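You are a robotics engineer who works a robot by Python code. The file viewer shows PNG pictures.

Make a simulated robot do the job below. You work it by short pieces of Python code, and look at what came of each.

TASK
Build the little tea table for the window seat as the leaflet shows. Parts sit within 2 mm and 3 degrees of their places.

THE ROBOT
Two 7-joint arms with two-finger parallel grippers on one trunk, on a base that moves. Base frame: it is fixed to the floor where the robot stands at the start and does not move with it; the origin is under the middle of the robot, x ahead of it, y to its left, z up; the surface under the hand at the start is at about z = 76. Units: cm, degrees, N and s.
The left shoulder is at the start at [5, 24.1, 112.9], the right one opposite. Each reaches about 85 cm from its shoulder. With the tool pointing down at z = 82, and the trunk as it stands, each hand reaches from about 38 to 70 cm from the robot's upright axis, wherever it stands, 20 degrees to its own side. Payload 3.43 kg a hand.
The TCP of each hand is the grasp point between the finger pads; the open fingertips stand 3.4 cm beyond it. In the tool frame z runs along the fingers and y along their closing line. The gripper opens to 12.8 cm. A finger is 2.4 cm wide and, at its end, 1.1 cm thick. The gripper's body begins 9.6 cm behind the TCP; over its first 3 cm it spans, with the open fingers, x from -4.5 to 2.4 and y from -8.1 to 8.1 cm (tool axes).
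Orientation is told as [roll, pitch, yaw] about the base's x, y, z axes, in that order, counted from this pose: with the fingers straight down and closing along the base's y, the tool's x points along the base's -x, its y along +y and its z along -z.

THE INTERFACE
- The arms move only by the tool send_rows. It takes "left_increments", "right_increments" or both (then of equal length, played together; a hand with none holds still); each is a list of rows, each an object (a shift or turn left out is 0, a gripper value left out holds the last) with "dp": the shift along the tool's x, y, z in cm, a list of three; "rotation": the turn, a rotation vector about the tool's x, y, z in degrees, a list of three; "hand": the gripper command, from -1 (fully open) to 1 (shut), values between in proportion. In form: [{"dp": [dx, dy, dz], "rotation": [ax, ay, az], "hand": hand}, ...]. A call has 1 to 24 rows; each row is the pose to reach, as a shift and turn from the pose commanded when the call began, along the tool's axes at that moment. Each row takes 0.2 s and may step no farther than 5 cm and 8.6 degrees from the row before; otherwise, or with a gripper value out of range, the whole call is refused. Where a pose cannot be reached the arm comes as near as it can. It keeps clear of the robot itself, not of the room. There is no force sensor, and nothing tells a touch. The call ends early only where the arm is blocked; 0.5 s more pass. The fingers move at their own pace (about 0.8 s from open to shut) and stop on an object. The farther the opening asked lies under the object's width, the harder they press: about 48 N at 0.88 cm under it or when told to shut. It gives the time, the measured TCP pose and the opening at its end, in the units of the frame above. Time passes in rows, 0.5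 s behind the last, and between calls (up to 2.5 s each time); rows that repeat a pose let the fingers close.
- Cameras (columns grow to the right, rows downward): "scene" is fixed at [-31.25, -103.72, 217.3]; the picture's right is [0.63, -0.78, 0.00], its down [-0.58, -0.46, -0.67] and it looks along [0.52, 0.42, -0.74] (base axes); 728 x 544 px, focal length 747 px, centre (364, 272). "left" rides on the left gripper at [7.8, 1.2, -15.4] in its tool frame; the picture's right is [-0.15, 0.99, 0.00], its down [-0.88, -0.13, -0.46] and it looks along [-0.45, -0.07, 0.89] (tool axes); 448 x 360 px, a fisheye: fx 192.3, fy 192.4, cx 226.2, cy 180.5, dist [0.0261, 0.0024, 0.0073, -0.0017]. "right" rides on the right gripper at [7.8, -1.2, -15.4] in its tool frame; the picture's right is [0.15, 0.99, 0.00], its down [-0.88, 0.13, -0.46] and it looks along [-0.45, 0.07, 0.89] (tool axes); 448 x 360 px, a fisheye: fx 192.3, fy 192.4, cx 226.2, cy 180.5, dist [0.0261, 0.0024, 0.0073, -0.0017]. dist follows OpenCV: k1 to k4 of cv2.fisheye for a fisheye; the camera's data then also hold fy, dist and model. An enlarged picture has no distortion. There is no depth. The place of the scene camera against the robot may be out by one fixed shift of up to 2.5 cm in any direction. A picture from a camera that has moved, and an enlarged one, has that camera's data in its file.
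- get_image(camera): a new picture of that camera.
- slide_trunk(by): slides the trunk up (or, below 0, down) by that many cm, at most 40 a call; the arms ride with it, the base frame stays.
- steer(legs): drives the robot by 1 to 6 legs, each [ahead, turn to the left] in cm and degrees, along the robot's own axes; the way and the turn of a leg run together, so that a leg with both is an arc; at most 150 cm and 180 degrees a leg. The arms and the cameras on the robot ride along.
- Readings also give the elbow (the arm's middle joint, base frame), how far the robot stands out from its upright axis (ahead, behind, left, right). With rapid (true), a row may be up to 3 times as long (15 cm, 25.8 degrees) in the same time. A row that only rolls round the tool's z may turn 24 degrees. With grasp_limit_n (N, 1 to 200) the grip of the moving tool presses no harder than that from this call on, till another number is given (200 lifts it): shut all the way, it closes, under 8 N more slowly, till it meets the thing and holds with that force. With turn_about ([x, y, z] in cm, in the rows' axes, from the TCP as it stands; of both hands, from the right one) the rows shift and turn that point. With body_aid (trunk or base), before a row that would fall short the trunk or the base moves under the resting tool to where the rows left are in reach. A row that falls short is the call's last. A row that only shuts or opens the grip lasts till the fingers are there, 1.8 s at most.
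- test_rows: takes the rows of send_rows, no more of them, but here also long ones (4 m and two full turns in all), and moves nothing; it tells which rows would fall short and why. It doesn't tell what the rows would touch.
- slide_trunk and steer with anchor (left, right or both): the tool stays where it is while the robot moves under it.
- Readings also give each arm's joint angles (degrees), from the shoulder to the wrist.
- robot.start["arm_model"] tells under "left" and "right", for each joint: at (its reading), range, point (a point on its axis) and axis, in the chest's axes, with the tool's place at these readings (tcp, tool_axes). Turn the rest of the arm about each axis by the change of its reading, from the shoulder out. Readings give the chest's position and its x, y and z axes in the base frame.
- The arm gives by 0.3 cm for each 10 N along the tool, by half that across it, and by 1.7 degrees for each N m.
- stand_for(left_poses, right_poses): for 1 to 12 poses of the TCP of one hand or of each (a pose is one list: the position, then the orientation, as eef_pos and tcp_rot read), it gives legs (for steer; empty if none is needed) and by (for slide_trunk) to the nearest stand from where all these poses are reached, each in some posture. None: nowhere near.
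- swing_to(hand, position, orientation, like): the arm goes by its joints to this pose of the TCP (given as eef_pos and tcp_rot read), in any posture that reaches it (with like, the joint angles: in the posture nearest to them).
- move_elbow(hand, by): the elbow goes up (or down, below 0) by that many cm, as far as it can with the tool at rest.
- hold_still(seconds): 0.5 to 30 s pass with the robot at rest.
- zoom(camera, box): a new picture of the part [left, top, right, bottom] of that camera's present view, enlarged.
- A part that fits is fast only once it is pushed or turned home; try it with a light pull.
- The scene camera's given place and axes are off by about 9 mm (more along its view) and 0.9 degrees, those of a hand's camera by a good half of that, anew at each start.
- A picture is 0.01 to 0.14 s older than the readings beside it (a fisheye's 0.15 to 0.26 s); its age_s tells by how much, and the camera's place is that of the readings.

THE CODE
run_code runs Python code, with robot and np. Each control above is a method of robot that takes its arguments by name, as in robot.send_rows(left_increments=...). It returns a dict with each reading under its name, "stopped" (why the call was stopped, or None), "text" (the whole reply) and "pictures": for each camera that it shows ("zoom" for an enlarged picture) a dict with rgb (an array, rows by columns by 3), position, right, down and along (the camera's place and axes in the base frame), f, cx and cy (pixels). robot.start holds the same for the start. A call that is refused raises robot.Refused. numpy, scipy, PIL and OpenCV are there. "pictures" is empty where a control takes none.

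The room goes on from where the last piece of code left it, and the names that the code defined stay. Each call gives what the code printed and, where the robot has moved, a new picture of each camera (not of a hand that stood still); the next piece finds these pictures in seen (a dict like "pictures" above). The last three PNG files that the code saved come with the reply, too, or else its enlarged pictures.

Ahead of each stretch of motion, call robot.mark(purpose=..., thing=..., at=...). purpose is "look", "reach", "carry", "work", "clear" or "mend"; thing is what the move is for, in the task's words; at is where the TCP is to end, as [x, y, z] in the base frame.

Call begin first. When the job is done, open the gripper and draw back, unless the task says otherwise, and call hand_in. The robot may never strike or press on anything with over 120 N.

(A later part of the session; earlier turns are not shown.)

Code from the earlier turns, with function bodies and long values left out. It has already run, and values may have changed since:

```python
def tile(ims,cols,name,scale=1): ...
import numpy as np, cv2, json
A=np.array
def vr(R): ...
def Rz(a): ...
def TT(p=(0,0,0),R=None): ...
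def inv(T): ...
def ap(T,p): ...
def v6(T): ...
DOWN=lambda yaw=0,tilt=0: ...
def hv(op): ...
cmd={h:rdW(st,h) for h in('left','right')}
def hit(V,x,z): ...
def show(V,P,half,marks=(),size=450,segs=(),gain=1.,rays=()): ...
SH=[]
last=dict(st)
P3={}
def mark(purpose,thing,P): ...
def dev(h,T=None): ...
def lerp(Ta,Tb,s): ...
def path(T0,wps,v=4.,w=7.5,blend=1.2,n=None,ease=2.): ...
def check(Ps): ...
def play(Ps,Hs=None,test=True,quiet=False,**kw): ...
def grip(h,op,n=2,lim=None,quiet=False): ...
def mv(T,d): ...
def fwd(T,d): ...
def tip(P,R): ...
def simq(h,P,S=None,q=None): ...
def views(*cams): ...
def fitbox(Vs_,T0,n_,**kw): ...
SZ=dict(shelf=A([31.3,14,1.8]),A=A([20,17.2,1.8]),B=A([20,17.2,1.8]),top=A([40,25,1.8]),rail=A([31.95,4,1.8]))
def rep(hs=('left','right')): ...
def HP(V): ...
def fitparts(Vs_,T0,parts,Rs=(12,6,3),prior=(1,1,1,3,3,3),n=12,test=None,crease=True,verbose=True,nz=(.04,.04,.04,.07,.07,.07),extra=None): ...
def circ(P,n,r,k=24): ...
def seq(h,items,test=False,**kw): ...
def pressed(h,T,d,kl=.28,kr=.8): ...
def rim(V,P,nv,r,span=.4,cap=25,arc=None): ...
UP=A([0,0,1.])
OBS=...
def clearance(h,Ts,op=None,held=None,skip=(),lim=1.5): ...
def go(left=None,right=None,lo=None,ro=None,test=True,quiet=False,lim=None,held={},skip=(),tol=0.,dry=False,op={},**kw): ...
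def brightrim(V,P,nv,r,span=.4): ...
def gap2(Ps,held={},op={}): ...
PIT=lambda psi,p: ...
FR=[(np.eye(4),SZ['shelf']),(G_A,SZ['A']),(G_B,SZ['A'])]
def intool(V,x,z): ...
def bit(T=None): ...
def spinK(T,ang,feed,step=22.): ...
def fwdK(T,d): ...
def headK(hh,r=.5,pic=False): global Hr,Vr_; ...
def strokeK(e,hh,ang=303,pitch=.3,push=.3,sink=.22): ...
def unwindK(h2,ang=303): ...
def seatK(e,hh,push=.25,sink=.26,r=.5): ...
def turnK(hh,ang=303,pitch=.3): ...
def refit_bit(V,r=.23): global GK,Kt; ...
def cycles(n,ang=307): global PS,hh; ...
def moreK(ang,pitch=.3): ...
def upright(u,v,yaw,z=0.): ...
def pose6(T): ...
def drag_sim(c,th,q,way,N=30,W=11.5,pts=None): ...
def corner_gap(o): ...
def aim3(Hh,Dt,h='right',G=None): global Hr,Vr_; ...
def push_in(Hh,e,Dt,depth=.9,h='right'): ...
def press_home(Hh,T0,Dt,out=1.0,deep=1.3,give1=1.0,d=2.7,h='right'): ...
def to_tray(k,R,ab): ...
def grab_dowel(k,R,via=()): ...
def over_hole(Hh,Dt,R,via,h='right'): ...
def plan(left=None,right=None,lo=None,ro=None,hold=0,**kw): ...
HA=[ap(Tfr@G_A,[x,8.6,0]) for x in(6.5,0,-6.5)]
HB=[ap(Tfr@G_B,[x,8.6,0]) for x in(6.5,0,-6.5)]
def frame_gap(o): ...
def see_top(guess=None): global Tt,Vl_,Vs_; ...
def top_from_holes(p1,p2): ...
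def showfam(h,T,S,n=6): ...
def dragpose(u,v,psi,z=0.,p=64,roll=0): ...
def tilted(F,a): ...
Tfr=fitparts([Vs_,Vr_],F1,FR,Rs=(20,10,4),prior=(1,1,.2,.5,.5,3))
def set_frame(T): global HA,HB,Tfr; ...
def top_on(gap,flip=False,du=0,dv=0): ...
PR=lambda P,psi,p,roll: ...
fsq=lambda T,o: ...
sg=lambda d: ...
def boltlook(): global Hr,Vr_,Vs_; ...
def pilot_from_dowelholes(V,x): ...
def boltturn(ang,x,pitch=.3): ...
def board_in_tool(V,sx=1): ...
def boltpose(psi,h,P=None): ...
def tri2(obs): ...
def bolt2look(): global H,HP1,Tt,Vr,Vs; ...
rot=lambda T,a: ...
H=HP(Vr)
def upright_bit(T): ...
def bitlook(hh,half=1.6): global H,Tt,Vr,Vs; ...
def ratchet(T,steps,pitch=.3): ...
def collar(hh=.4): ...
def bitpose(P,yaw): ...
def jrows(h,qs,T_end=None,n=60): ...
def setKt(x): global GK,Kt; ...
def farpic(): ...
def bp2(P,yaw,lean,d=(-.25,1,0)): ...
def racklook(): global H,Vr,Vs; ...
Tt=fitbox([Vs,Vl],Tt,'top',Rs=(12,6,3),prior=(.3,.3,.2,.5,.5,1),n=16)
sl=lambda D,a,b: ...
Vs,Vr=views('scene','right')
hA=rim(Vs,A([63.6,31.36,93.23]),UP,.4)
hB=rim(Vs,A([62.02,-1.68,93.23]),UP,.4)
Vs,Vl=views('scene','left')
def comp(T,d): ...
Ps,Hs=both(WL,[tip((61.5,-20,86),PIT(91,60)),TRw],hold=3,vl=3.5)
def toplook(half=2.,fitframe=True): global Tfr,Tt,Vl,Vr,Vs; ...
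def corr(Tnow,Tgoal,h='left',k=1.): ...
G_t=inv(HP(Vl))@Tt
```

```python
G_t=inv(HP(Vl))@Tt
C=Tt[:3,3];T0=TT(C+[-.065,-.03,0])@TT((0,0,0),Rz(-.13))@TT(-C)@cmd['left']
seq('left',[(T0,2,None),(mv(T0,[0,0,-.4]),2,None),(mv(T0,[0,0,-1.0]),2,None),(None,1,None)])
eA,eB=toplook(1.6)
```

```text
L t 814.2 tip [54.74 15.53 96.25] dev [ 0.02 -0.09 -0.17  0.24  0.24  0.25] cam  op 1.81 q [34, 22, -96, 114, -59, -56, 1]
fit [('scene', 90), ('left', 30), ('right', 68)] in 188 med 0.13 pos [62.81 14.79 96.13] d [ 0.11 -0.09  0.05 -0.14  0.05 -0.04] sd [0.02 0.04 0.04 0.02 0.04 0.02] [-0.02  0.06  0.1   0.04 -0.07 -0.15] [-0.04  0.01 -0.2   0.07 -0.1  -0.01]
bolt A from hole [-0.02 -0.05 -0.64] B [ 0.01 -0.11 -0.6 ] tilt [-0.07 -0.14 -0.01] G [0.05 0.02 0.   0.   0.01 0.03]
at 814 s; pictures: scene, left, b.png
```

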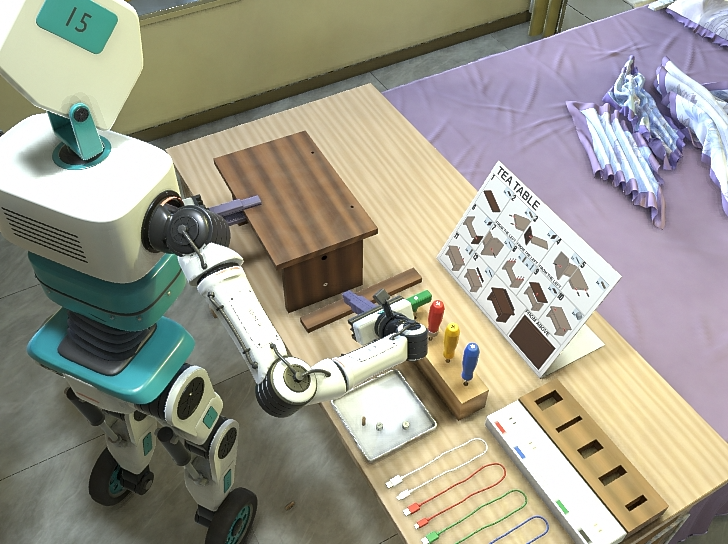

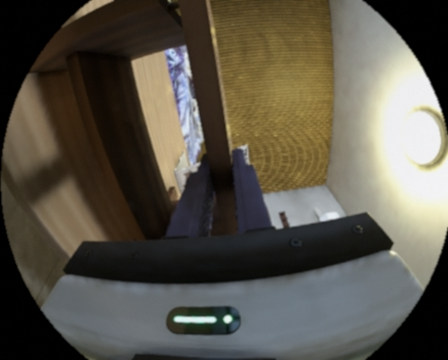

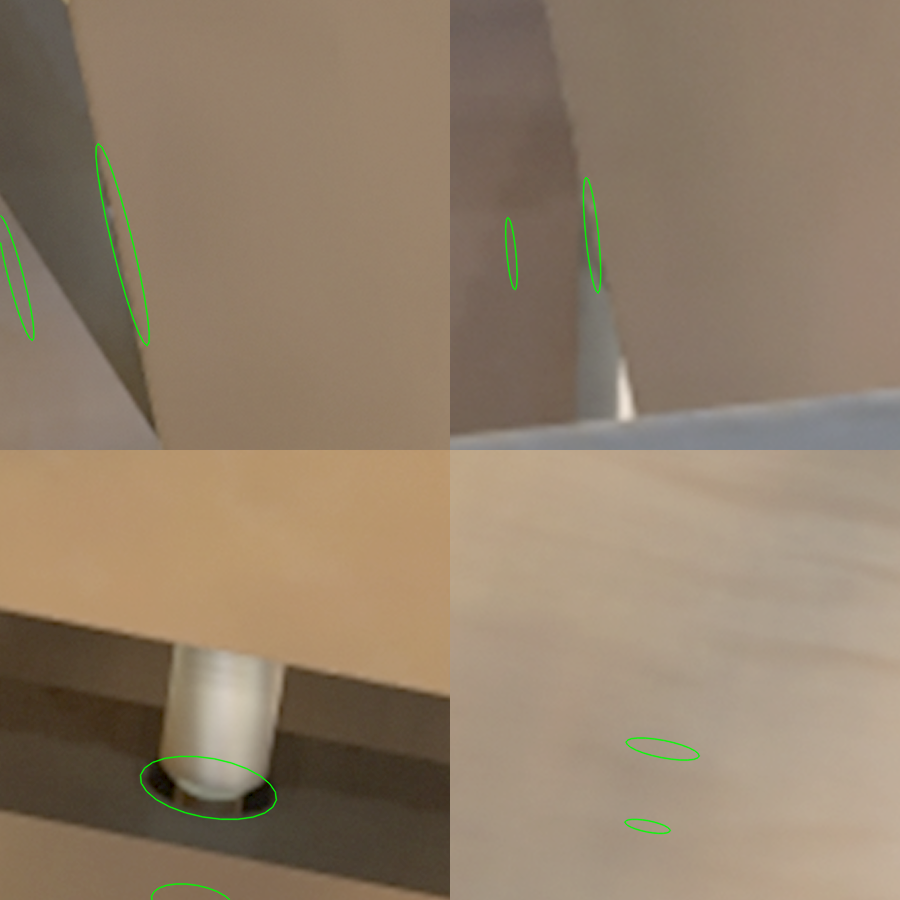

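```python
T0=mv(cmd['left'],[0,.05,0])
seq('left',[(mv(T0,[0,0,-.8]),2,None),(mv(T0,[0,0,-1.55]),3,None),(None,1,None)])
eA,eB=toplook(1.6);print('gaps',[round(ap(Tt,[sx*16.57,sy*6.5,-.9])[2]-93.23,2) for sx in(-1,1) for sy in(-1,1)])
```

```text
L t 815.5 tip [54.74 15.58 94.7 ] dev [ 0.08 -0.04  0.18  0.23  0.14  0.25] cam  op 1.81 q [33, 21, -97, 112, -62, -55, 4]
fit [('scene', 90), ('left', 27), ('right', 69)] in 185 med 0.15 pos [62.81 14.8  94.9 ] d [ 0.02 -0.1   0.06 -0.1  -0.02 -0.04] sd [0.02 0.04 0.04 0.02 0.04 0.02] [-0.02  0.06  0.03 -0.02  0.   -0.12] [-0.04  0.03 -0.21  0.11 -0.14 -0.  ]
bolt A from hole [-0.   -0.03 -1.87] B [ 0.02 -0.1  -1.84] tilt [-0.07 -0.33 -0.02] G [ 0.08  0.    0.    0.01  0.02 -0.04]
gaps [np.float64(0.72), np.float64(0.79), np.float64(0.75), np.float64(0.82)]
at 816 s; pictures: scene, left, b.png
```

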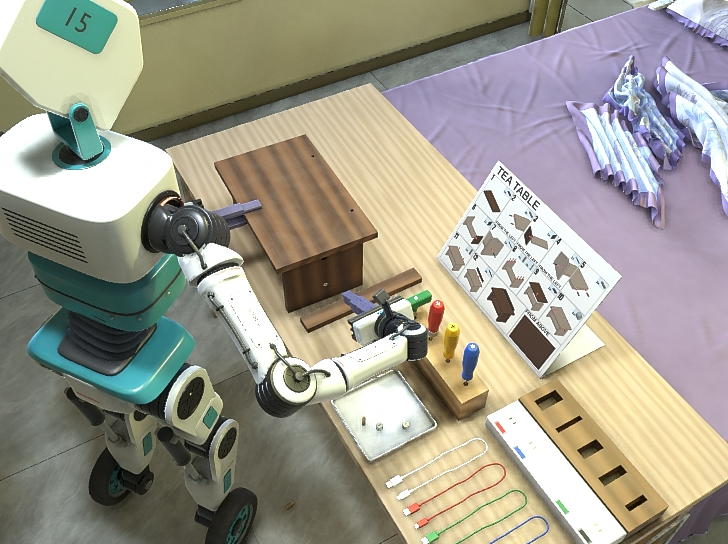

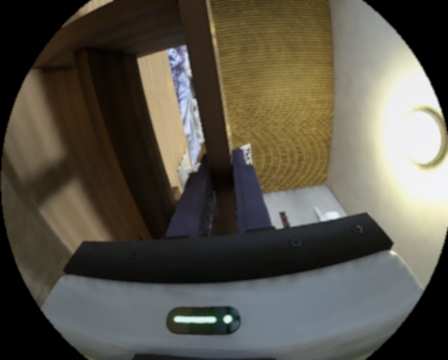

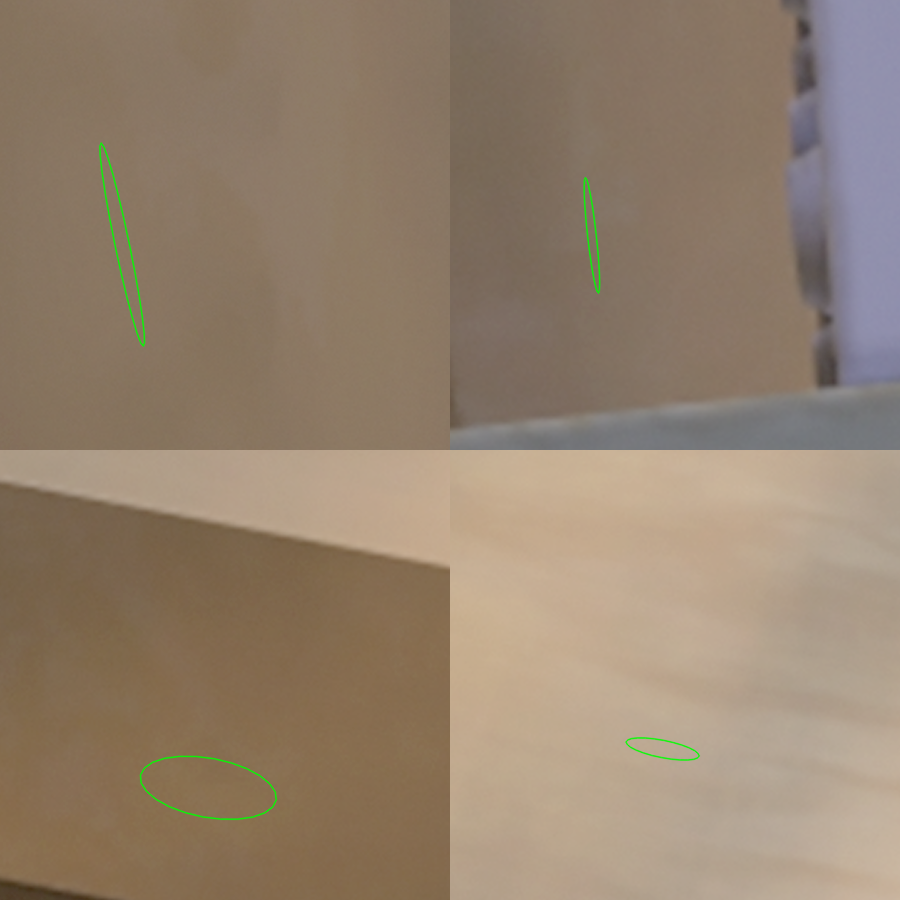

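```python
G_t=inv(HP(Vl))@Tt;OBS['top']=(Tt,SZ['top']);OBS.pop('dowA');OBS.pop('dowB')
RD=DOWN(-90);PA=A([*HA[1][:2],95.8]);PB=A([*HB[1][:2],95.8])
W=[tip((62,-14,99),PIT(92,45)),tip((62,2,101),PIT(90,70)),tip(PA+[0,-5,3.5],RD),(tip(PA+[0,0,.6],RD),1.5)]
Ps=go(right=W,dry=True);print(np.round(simq('right',Ps['right'])[::3,:7]).astype(int))
print(gap2({'left':[cmd['left']]*len(Ps['right']),'right':Ps['right']}).min())
```

```text
near right {'finger/top': (0.61, 18, 19)}
20 rows ['every row is in reach']
[[ 128  132 -138   95  -51   75  -99]
 [ 116  127 -112  115  -62   78  -69]
 [ 106  104 -100  129  -75   72  -32]
 [ 106   70 -101  122  -82   76   -3]
 [ 107   39 -105  100  -78   78    3]
 [ 103   17 -105   73  -75   83   -2]
 [  98   10 -103   62  -78   84   -4]]
8.0
at 816 s; pictures: scene
```

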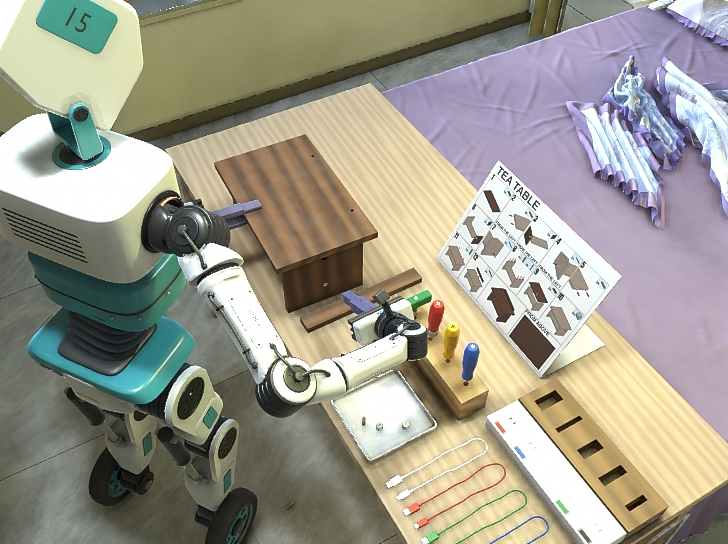

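```python
def gaps():
    global Vs,Vr,Vl,Tt
    Vs,Vr,Vl=views('scene','right','left')
    Tt=fitbox([Vs,Vl,Vr],Tt,'top',Rs=(25,12,6,3,2),prior=(.1,.1,.6,1.5,1,.3),n=20,nz=(.15,.15,.15,.3,.3,.3))
    print('gaps A,A,B,B',np.round([ap(Tt,[sx*16.57,sy*6.5,-.9])[2]-93.23 for sx in(-1,1) for sy in(-1,1)],2),'tips z',ap(HP(Vr),[0,0,3.4]).round(2),'give',dev('right'),'left',dev('left'))
def press2(P,z,d,dl,n=6):
    Pr=[lerp(cmd['right'],pressed('right',tip([P[0],P[1],z],cmd_R),d,kl=.12,kr=.7),(i+1)/n) for i in range(n)];Pl=[lerp(cmd['left'],dl(cmd['left']),(i+1)/n) for i in range(n)]
    play({'right':Pr+[Pr[-1]],'left':Pl+[Pl[-1]]},test=False,quiet=True)
cmd_R=RD
mark('reach','top',tip(PA,RD));go(right=W,quiet=True)
mark('work','top',tip(PA-[0,0,.75],RD));press2(PA,95.75,2.7,lambda T:mv(T,[0,0,-.15]),7);gaps()
```

```text
fit [('scene', 63), ('left', 7), ('right', 30)] in 98 med 0.08 pos [62.79 14.79 94.57] d [-0.02 -0.01 -0.33 -0.62  0.15 -0.01] sd [0.02 0.04 0.04 0.03 0.05 0.02] [-0.   -0.09 -0.   -0.01 -0.01  0.35] [ 0.21  0.03 -0.09 -0.04 -0.02  0.01]
gaps A,A,B,B [0.22 0.26 0.61 0.66] tips z [63.72 31.35 95.33] give [ 0.15 -0.07  2.18  1.04 -0.7  -0.2 ] left [ 0.1  -0.05 -0.18 -0.36  0.19  0.25]
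at 822 s; pictures: scene, right, left
```

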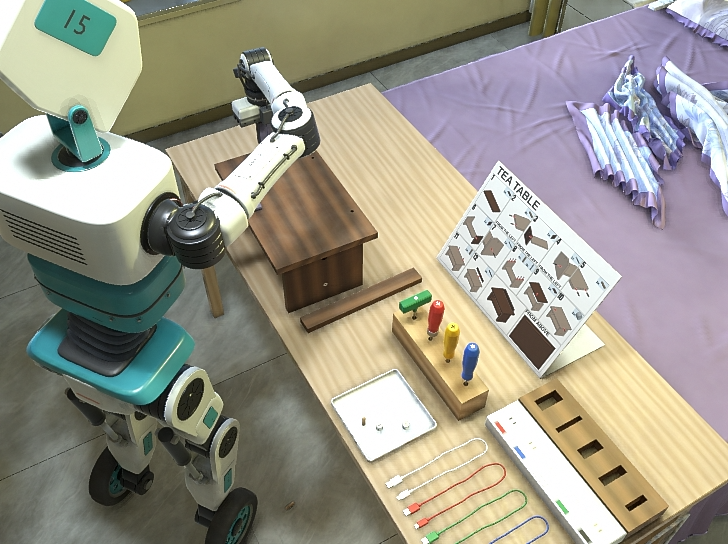

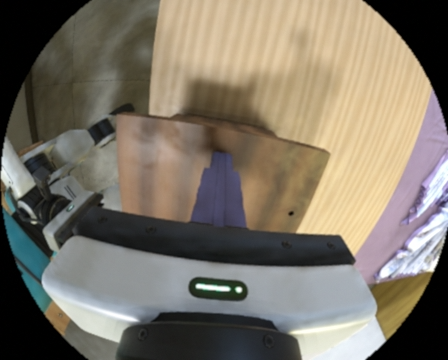

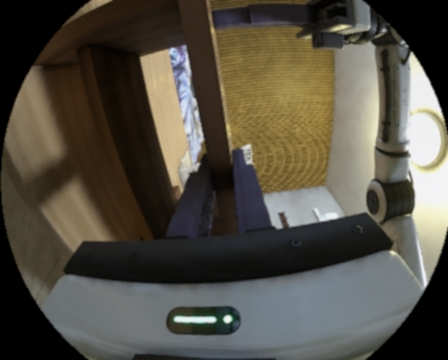

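```python
press2(PA,95.1,2.85,lambda T:mv(T,[0,0,-.12]),4);gaps()
```

```text
fit [('scene', 64), ('left', 27), ('right', 41)] in 130 med 0.14 pos [62.81 14.84 94.43] d [ 0.02  0.05 -0.13 -0.09  0.05  0.01] sd [0.02 0.04 0.04 0.03 0.05 0.02] [ 0.01  0.06  0.09 -0.39  0.06 -0.09] [-0.09  0.02 -0.18  0.01 -0.18 -0.01]
gaps A,A,B,B [0.06 0.1  0.51 0.55] tips z [63.71 31.03 95.17] give [ 0.23  0.06  2.69  1.03 -0.66 -0.3 ] left [ 0.07 -0.19  0.03 -0.46  0.2   0.25]
at 823 s; pictures: scene
```

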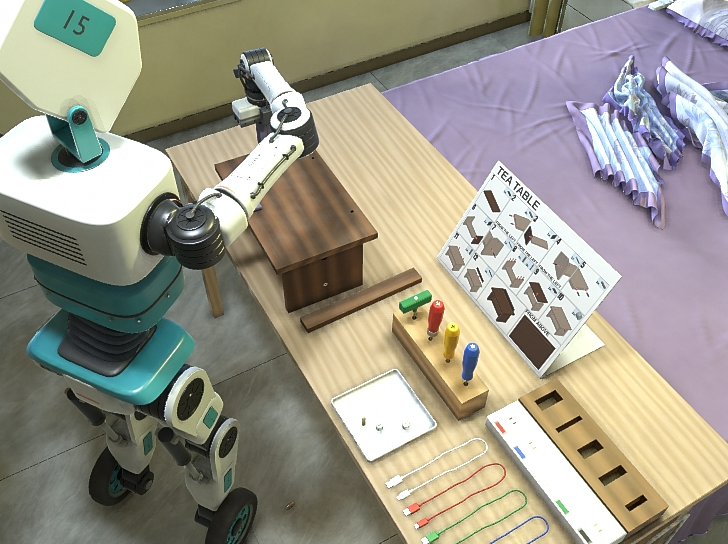

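```python
mark('reach','top',tip(PB,RD))
T0=tip(PA-[0,0,.4],RD)
P=[lerp(cmd['right'],T0,.55),T0]+path(T0,[tip(PA+[0,-2,1.8],RD),tip(PB+[0,3,2.2],RD),(tip(PB+[0,0,.2],RD),1.5)])
print(check({'right':P}));play({'right':P},quiet=True)
mark('work','top',tip(PB-[0,0,.75],RD));press2(PB,95.45,2.8,lambda T:mv(T,[0,0,-.12]),7);gaps()
```

```text
['every row is in reach']
fit [('scene', 42), ('left', 29), ('right', 36)] in 107 med 0.12 pos [62.82 14.88 94.14] d [ 0.01  0.04 -0.3   0.79  0.02  0.01] sd [0.02 0.06 0.06 0.04 0.07 0.04] [-0.01  0.02  0.06 -0.03  0.   -0.06] [-0.07  0.08 -0.05 -0.44  0.03 -0.03]
gaps A,A,B,B [-0.    0.02 -0.01  0.02] tips z [62.15 -1.82 95.09] give [ 0.28  0.04  2.38  0.6  -1.23 -0.3 ] left [ 0.03  0.03 -0.09  0.25  0.34  0.25]
at 828 s; pictures: scene, right
```

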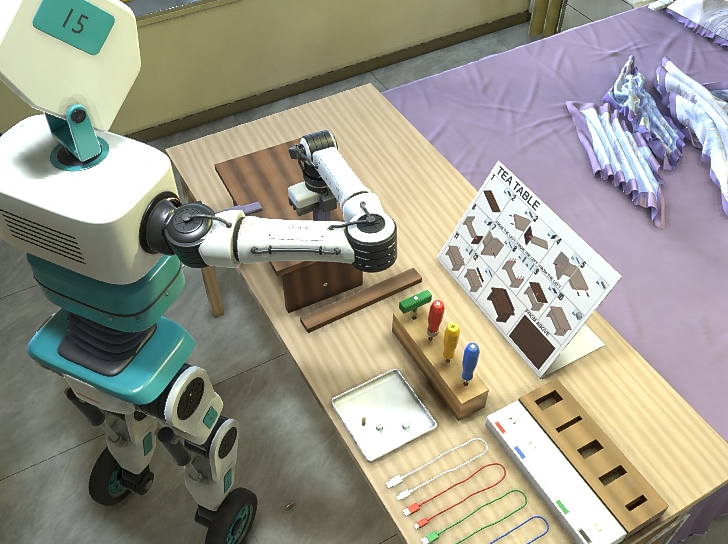

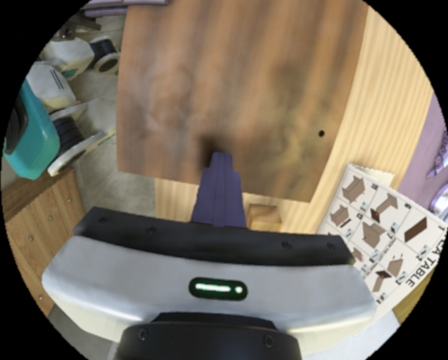

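```python
tile([show(Vs,P3[k]-[0,0,.5],1.3,size=600,marks=[P3[k]]) for k in('c0','c1')],2,'b.png')
print(Tt,G_t)
```

```text
[[-0.05  1.   -0.   62.82]
 [-1.   -0.05 -0.   14.88]
 [-0.    0.    1.   94.14]
 [ 0.    0.    0.    1.  ]] [[-1.    0.04 -0.    0.01]
 [-0.   -0.    1.   -0.03]
 [ 0.04  1.    0.   11.35]
 [ 0.    0.    0.    1.  ]]
at 828 s; pictures: b.png
```

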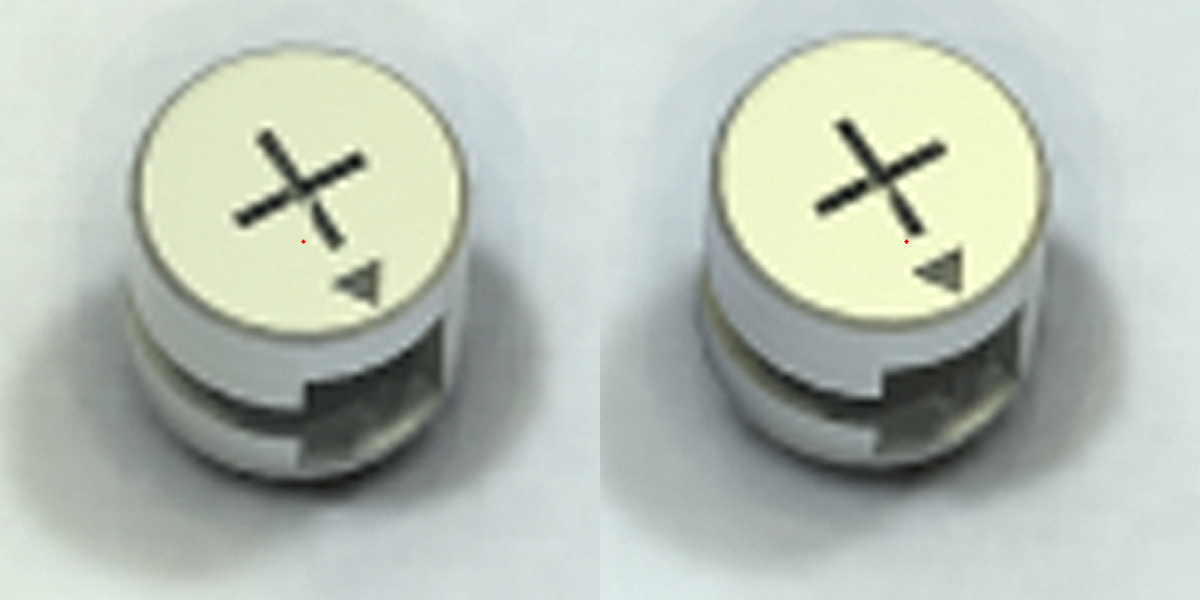

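```python
for k,(i,c,a) in dict(c0=(0,(301,189),(368,291)),c1=(1,(281,177),(351,279))).items():
    P=hit(Vs,SH[i](*c),77.62);Pa=hit(Vs,SH[i](*a),77.62);print(k,P,np.degrees(np.arctan2(*(Pa-P)[[1,0]])),np.linalg.norm(Pa-P));P3[k]=P
OBS['top']=(Tt,SZ['top']);G_t=inv(HP(Vl))@Tt
nB=-Tfr[:3,0];CB=ap(Tfr,[-17.45,0,0]);CB[2]=93.23-2.4;psiB=np.degrees(np.arctan2(-nB[1],-nB[0]));print(CB,nB,psiB)
RC=PIT(psiB,0)@Rz(180)
Tc=tip(P3['c1']-[0,0,.55],DOWN(-90))
T0=tip(PB-[0,0,1.2],RD)
P1=[lerp(cmd['right'],T0,.55),T0]+path(T0,[tip(PB+[0,-1,2.5],RD),tip((61,-18,97),RD),mv(Tc,[0,2,7]),(mv(Tc,[0,0,2]),1.5)])
def seg(T,W,**k): return path(T,W,**k)
Tcb=tip(CB+nB*1.5,RC)
for name,W in dict(a=[mv(Tc,[0,0,6]),tip((60,-36,87),DOWN(-135)),tip((61,-26,91),PIT(psiB,65)@Rz(100)),tip((61.5,-16,92),PIT(psiB,30)@Rz(150)),mv(Tcb,3*nB),Tcb]).items():
    P2=path(Tc,W);print(name,len(P2),check({'right':P1+[Tc]+P2}),clearance('right',P2,1.5));print(np.round(simq('right',P1+[Tc]+P2)[::4,:7]).astype(int))
```

```text
c0 [ 54.96 -39.74  77.62] -90.42750226057346 0.5719046920594244
c1 [ 59.93 -42.27  77.62] -90.33851572663964 0.5731387870266398
[61.96 -2.55 90.83] [-0.05 -1.   -0.  ] 87.15762172929509
a 33 ['every row is in reach'] {'finger/B': (1.5, 32, 33), 'finger/top': (1.24, 32, 33)}
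[[  97   74 -102  123  -90   85   -6]
 [ 112   84 -108  127  -86   92  -12]
 [ 114  116 -108  128  -96   99  -41]
 [ 108  132 -112  113 -104   87  -71]
 [ 102  130 -120   99 -102   71  -82]
 [ 103  128 -125   96 -101   67  -83]
 [ 103  132 -113  106 -102   80  -60]
 [ 108  132 -111  112 -102   88  -25]
 [ 107  129 -109  109  -89   88    0]
 [ 106  131 -108  110  -78   82   25]
 [ 105  128 -114  103  -60   77   39]
 [ 107  128 -125  100  -42   69   48]
 [ 127  130 -147   91  -30   72   57]
 [  40   86 -108   89   38   74   15]]
at 828 s; pictures: scene
```

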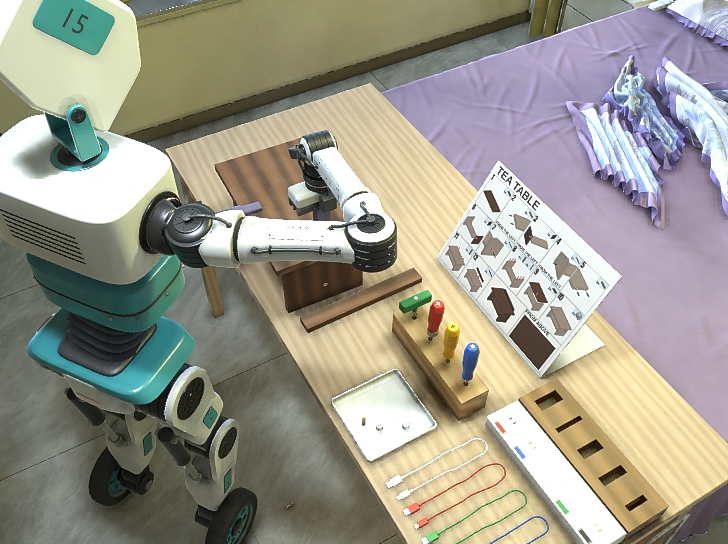

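```python
mark('reach','cam',Tc)
P=P1+[P1[-1]]*2;Hh_=[None]*len(P);Hh_[6]=hv(2.4)
play({'right':P},{'right':Hh_},test=False)
def camlook(k):
    global Vs,Vr,H
    Vs,Vr=views('scene','right');H=HP(Vr)
    c=brightrim(Vr,P3[k],UP,.73,.5);print('hand cam',c,round(brightrim.sc,2),'in tool',ap(inv(H),c))
    return c,[show(Vr,P3[k]-[0,0,.3],1.5,size=500,segs=circ(c,UP,.73)),show(Vs,P3[k],1.5,size=500,segs=circ(P3[k],UP,.73))]
c,ims=camlook('c1');tile(ims,2,'b.png')
Tt=fitbox([Vs],Tt,'top',Rs=(6,3,2),prior=(.1,.1,.3,.5,.5,.3),n=20)
```

```text
R t 832.1 tip [ 59.93 -42.27  79.07] dev [ 0.02 -0.17 -0.05  0.2   0.3  -0.3 ] cam  op 2.39 q [107, 131, -123, 96, -104, 72, -84]
hand cam [ 59.91 -42.24  77.62] 0.84 in tool [ 0.23 -0.03  4.79]
fit [('scene', 89)] in 89 med 0.08 pos [62.8  14.8  94.22] d [-0.02 -0.08  0.09 -0.06 -0.05 -0.01] sd [0.02 0.04 0.04 0.02 0.04 0.02]
at 832 s; pictures: scene, right, b.png
```

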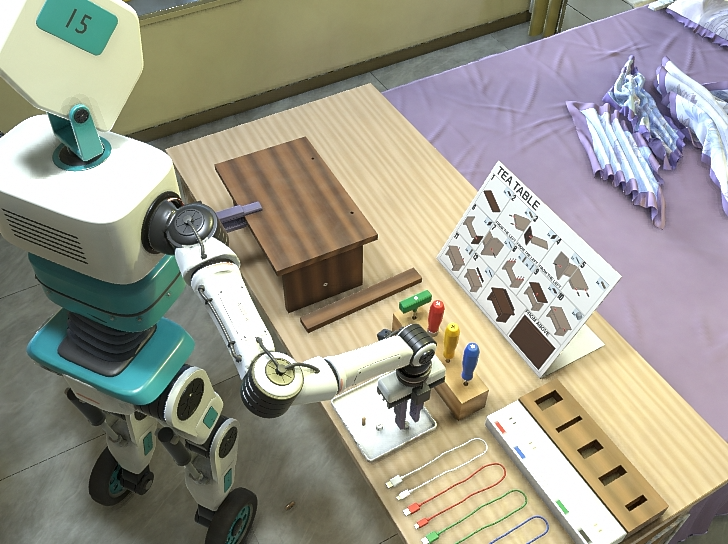

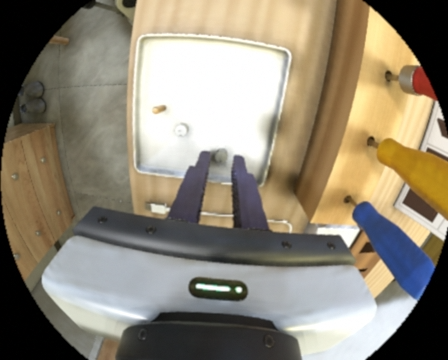

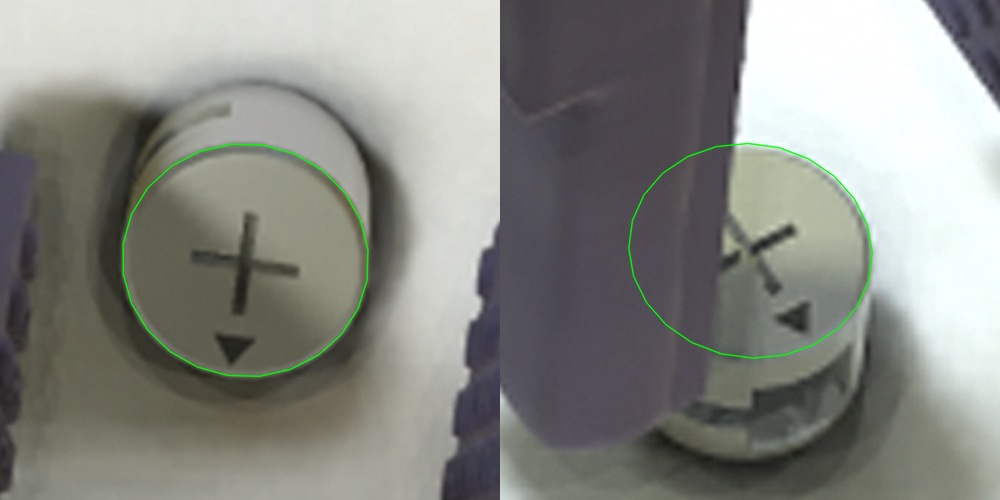

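```python
q=ap(inv(H),c);Tg=cmd['right']@TT((q[0]-.03,q[1],q[2]-3.4+.62))
seq('right',[(fwd(Tg,-.7),2,None),(Tg,3,None),(None,1,0)],quiet=True);grip('right',0,1)
c,ims=camlook('c1');print(ap(H,[0,0,3.4]));tile(ims,2,'b.png')
```

```text
R t 834.4 tip [ 59.9  -42.07  77.06] dev [-0.06 -0.12 -0.07  0.2   0.3  -0.3 ] cam  op 1.23 q [110, 131, -128, 95, -106, 70, -84]
hand cam [ 59.87 -42.26  77.62] 0.66 in tool [-0.03 -0.    2.73]
[ 59.86 -42.23  76.95]
at 834 s; pictures: scene, right, b.png
```

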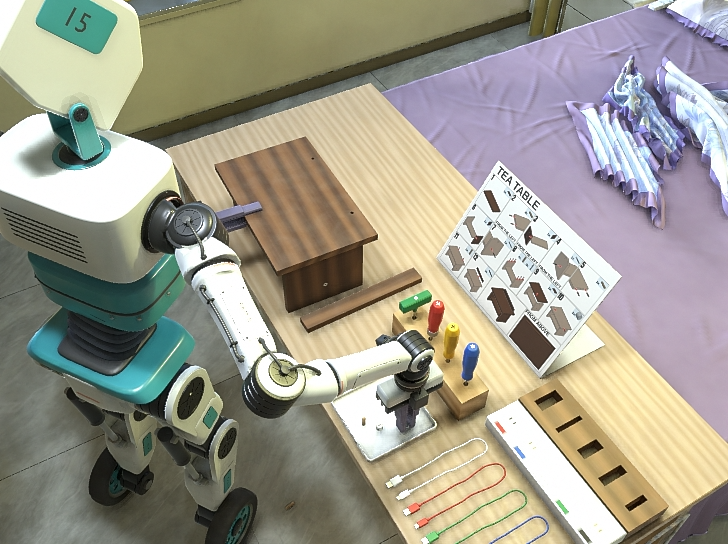

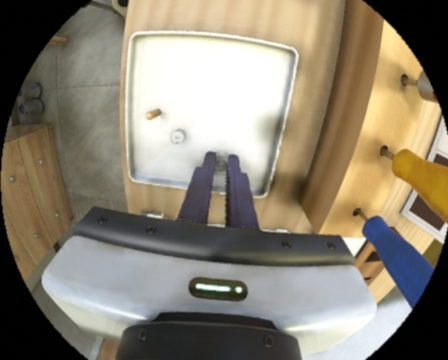

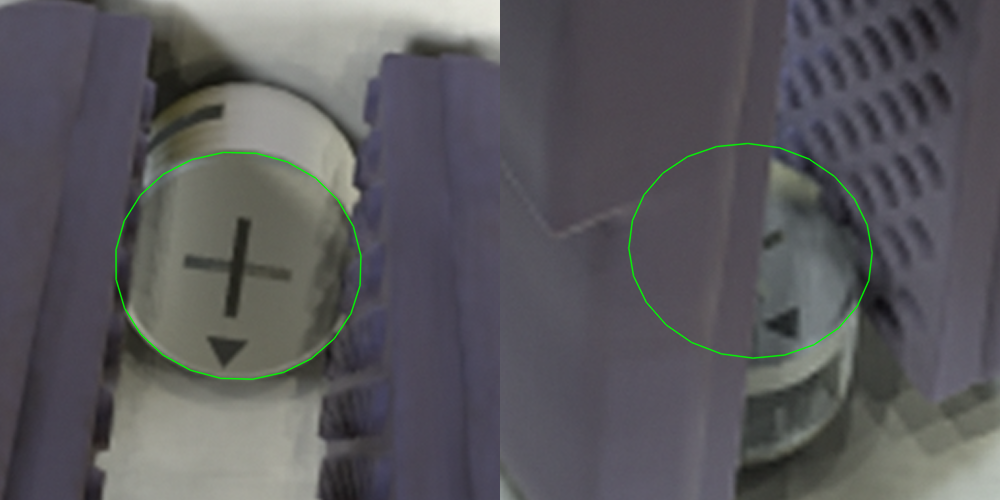

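```python
Cf=A([-.03,0,3.97])
def campose(d,C=None,n=None,R=None):
    C=CB if C is None else C;n=nB if n is None else n;R=RC if R is None else R
    return TT(C+n*d-R@Cf,R)
W=[(mv(cmd['right'],[0,0,5]),2.5),tip((60,-36,87),DOWN(-135)),tip((61,-26,91),PIT(psiB,65)@Rz(100)),tip((61.5,-16,91.5),PIT(psiB,30)@Rz(150)),campose(4),(campose(1.),1.2)]
mark('carry','cam',campose(-.55))
go(right=W,hold=4,held={'right':[Cf]})
def camaim(half=1.6):
    global Vs,Vr,H,Tas,Vl
    Vs,Vr=views('scene','right')
    Tas=fitparts([Vs,Vr],Tas,ASM,Rs=(10,5,3),prior=(.3,.3,.03,.1,.1,.5),n=16,nz=(.15,.15,.15,.3,.3,.3));H=HP(Vr)
    s=np.sign(ap(inv(Tas),H[:3,3])[0]);n=s*Tas[:3,0];C=ap(Tas,[s*17.45,0,9.4])
    c=rim(Vr,C,n,.75,span=.3);f=ap(H,Cf);print('hole',C,'seen',c-C,round(rim.sc,2),'hole in tool',ap(inv(H),c)-Cf,'axis in tool',np.degrees(H[:3,:3].T@-n)[:2],'dev',dev('right',H))
    ax=H[:3,2]
    return c,n,[show(Vr,C+n*.6,half,size=600,segs=circ(c,n,.75)+circ(f,ax,.73)+circ(f-1.24*ax,ax,.73),gain=1.8)]
Tas=Tfr.copy();ASM=FR+[(inv(Tfr)@top_on(0),SZ['top'])]
c,n,ims=camaim();tile(ims+[show(Vr,CB+[0,0,2.4],5,size=600,gain=2)],2,'b.png')
```

```text
near right {'finger/top': (1.27, 32, 38), 'held/B': (1.0, 33, 38)}
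R t 845.6 tip [61.88 -4.12 90.8 ] dev [ 0.08 -0.13 -0.1  -0.1   0.28 -0.36] cam  op 1.23 q [20, 86, -87, 90, 36, 74, 16]
fit [('scene', 92), ('right', 50)] in 133 med 0.35 pos [62.83 14.85 81.5 ] d [ 0.   -0.02  0.07 -0.03 -0.02  0.06] sd [0.02 0.05 0.05 0.03 0.04 0.03] [-0.07 -0.06 -0.07 -0.21 -0.01  0.04]
hole [61.98 -2.57 90.91] seen [ 0.04 -0.   -0.01] 0.42 hole in tool [-0.04  0.13  1.21] axis in tool [-0.04  0.15] dev [ 0.17 -0.24  0.03 -0.06  0.34 -0.09]
at 846 s; pictures: scene, right, b.png
```

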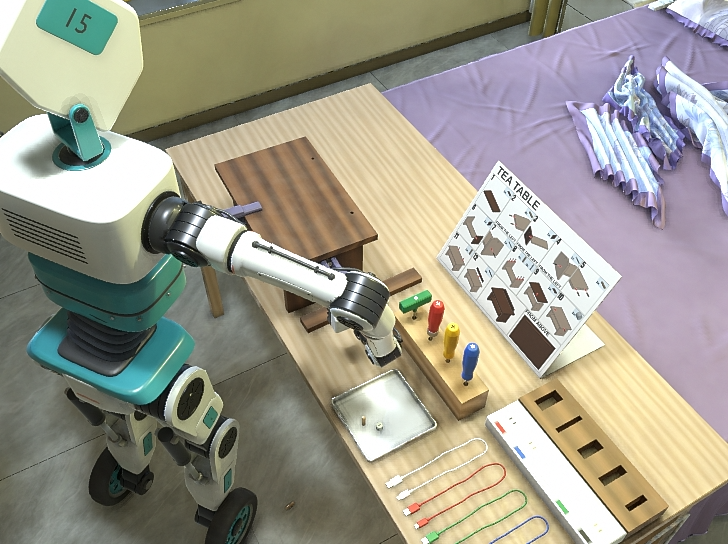

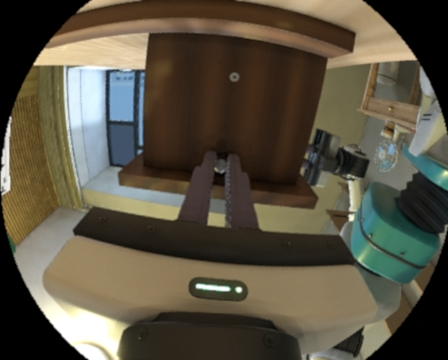

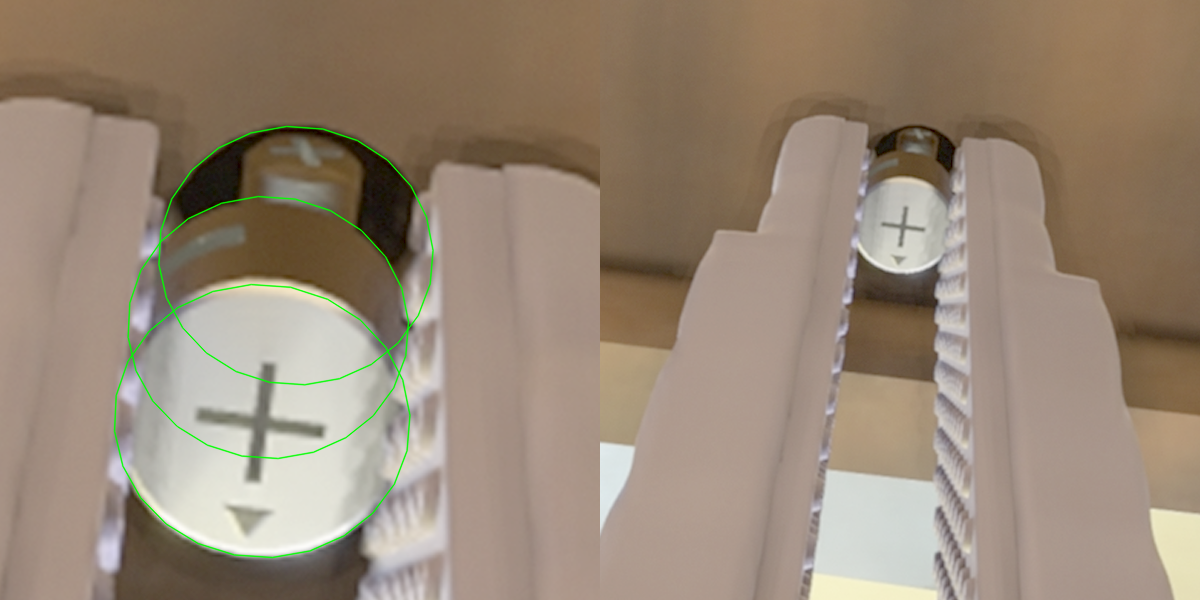

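```python
e=ap(inv(H),c)-Cf
seq('right',[(cmd['right']@TT((e[0],.9*e[1],e[2]-.25)),3,None),(None,2,None)],quiet=True);rep(['right'])
c,n,ims=camaim(1.2);tile(ims,1,'b.png')
```

```text
R t 846.7 tip [61.81 -3.16 90.84] dev [ 0.05 -0.11  0.01 -0.08  0.29 -0.16] cam  op 1.23 q [20, 86, -87, 91, 36, 72, 16]
fit [('scene', 92), ('right', 43)] in 126 med 0.27 pos [62.81 14.8  81.55] d [-0.01 -0.05  0.05 -0.02 -0.03 -0.03] sd [0.02 0.04 0.04 0.03 0.04 0.03] [-0.09 -0.01 -0.12 -0.01 -0.09 -0.  ]
hole [61.95 -2.62 90.96] seen [-0.03  0.   -0.04] 0.33 hole in tool [0.01 0.01 0.32] axis in tool [0.08 0.24] dev [ 0.06 -0.35  0.06  0.04  0.36 -0.21]
at 847 s; pictures: scene, right, b.png
```

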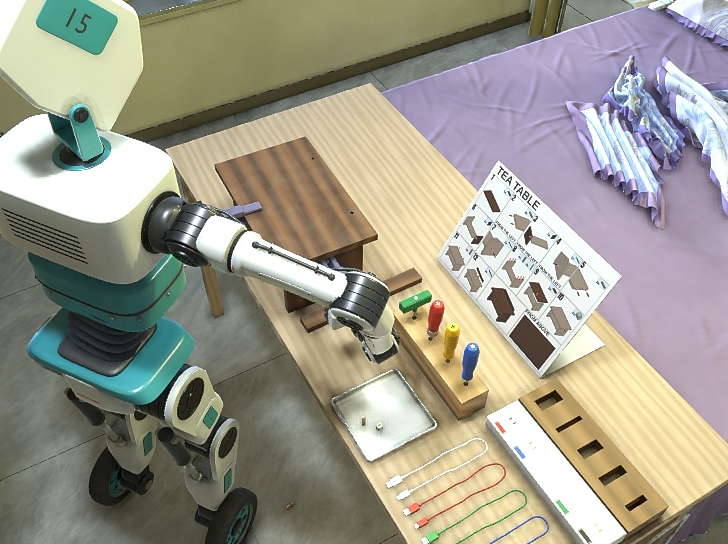

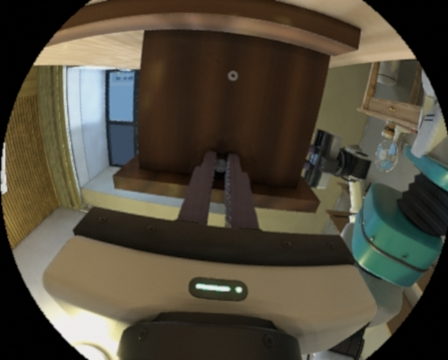

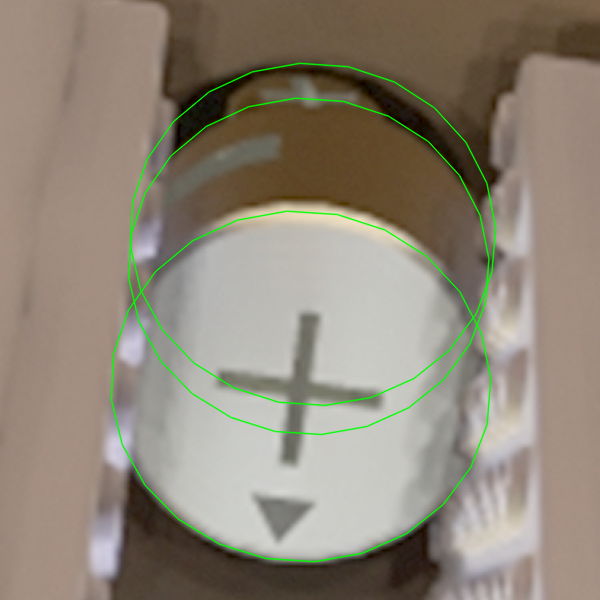

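```python
T0=cmd['right'].copy();mark('work','cam',fwd(T0,1.5))
seq('right',[(fwd(T0,.35),2,None),(fwd(T0,.95),3,None),(None,1,None)],quiet=True);rep()
c,n,ims=camaim(1.2);tile(ims,1,'b.png')
```

```text
L t 848.0 tip [54.74 15.58 94.31] dev [ 0.03  0.05 -0.09  0.15  0.35  0.25] cam  op 1.81 q [33, 22, -97, 111, -62, -55, 5]
R t 848.0 tip [61.86 -2.21 90.84] dev [ 0.06 -0.29 -0.08 -0.05  0.3  -0.16] cam  op 1.23 q [20, 86, -86, 92, 36, 71, 16]
fit [('scene', 96), ('right', 37)] in 115 med 0.47 pos [62.8  14.78 81.57] d [-0.02 -0.02  0.03 -0.01  0.03  0.01] sd [0.01 0.03 0.03 0.02 0.04 0.03] [ 0.02  0.09 -0.27  0.98  0.08 -0.04]
hole [61.94 -2.64 90.99] seen [-0.1   0.   -0.28] 0.17 hole in tool [ 0.07  0.02 -0.44] axis in tool [-0.03  1.17] dev [-0.07 -0.55 -0.08 -0.09  0.26 -1.13]
at 848 s; pictures: scene, right, b.png
```

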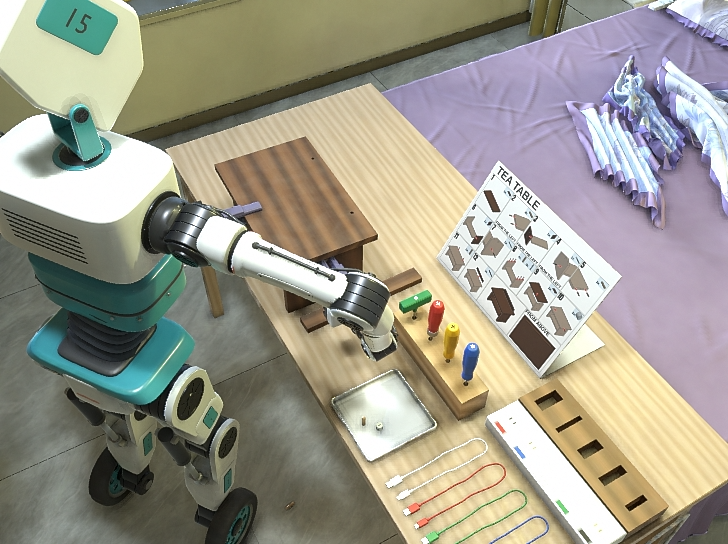

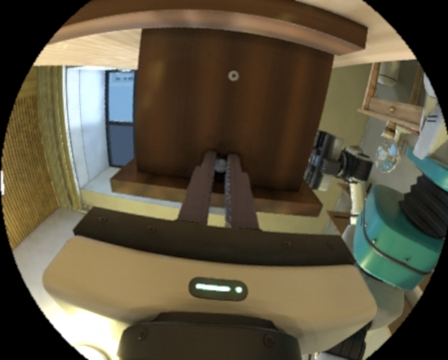

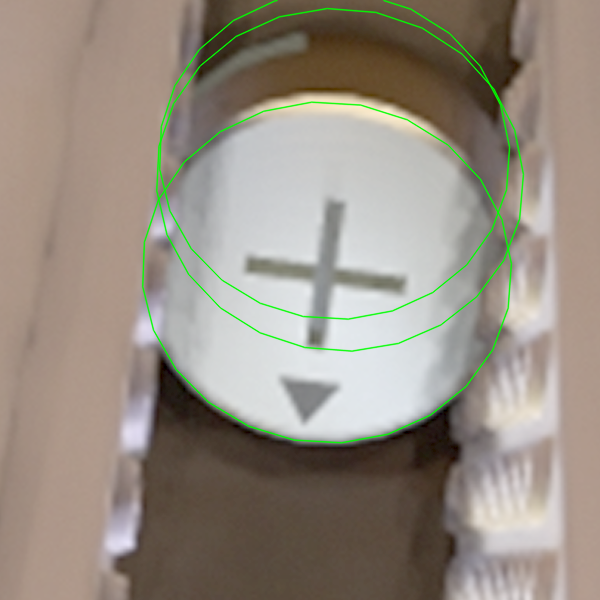

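```python
Tb_=fwd(cmd['right'],-.17)    # fingertips at the board
seq('right',[(Tb_,1,None),(None,1,2.1)],quiet=True);print(last['right_opening']);assert last['right_opening']>1.8
seq('right',[(fwd(Tb_,-1.3),2,None),(None,1,None)],quiet=True)
Vr,=views('right');H=HP(Vr);im0=show(Vr,CB+nB*.4,1.3,size=500,gain=1.8,segs=circ(CB,nB,.75))
tile([im0],1,'b.png')
```

```text
2.13
at 850 s; pictures: scene, right, b.png
```

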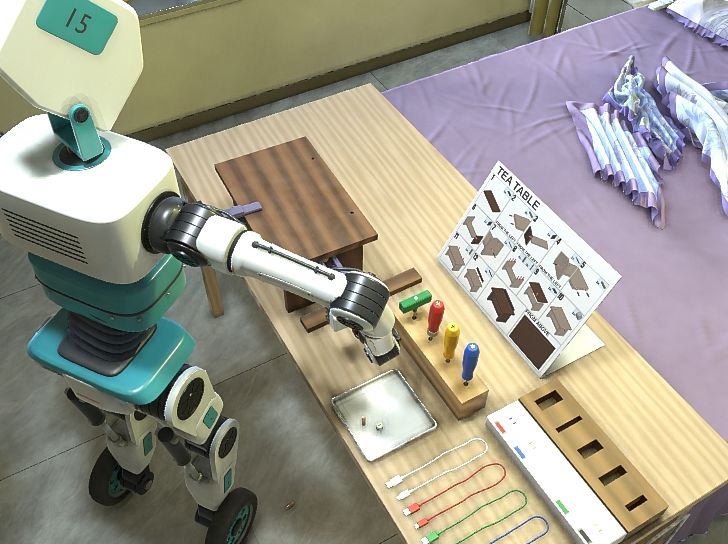

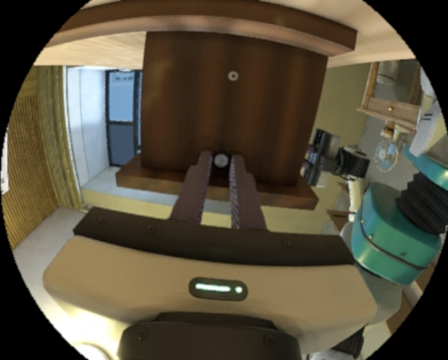

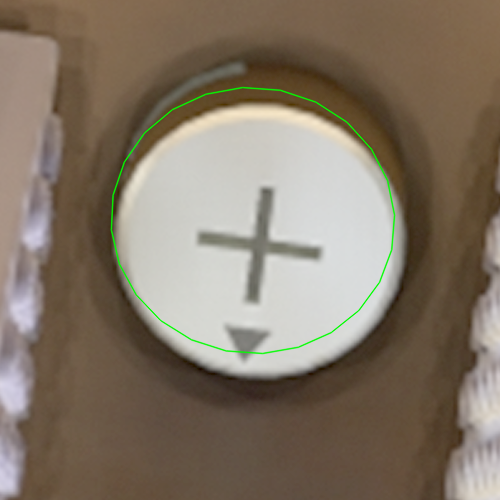

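```python
grip('right',0,1,quiet=True);print(last['right_opening'])
seq('right',[(fwd(Tb_,-.6),2,None),(fwd(Tb_,.55),5,None),(None,1,None)],quiet=True);rep()
c,n,ims=camaim(1.2);print('fingertips from face',ap(inv(H),c)[2]-3.4)
```

```text
0.0
L t 852.5 tip [54.74 15.58 94.31] dev [-0.01  0.05 -0.09  0.13  0.15  0.55] cam  op 1.81 q [33, 22, -97, 111, -62, -55, 5]
R t 852.5 tip [61.88 -1.83 90.84] dev [-0.01 -0.58 -0.21 -0.02  0.2  -0.26] cam  op 0.0 q [20, 85, -86, 92, 36, 70, 16]
fit [('scene', 97), ('right', 41)] in 122 med 0.41 pos [62.8 14.9 81.6] d [ 0.01  0.12  0.03 -0.01  0.01  0.13] sd [0.01 0.03 0.03 0.02 0.04 0.02] [-0.05  0.08 -0.3   0.44 -0.09  0.05]
hole [61.99 -2.52 91.02] seen [ 0.31 -0.01  0.26] 0.03 hole in tool [-0.45 -0.39 -0.36] axis in tool [0.14 0.9 ] dev [-0.03 -0.89 -0.04  0.08  0.29 -0.73]
fingertips from face 0.2145857397866413
at 853 s; pictures: scene, right
```

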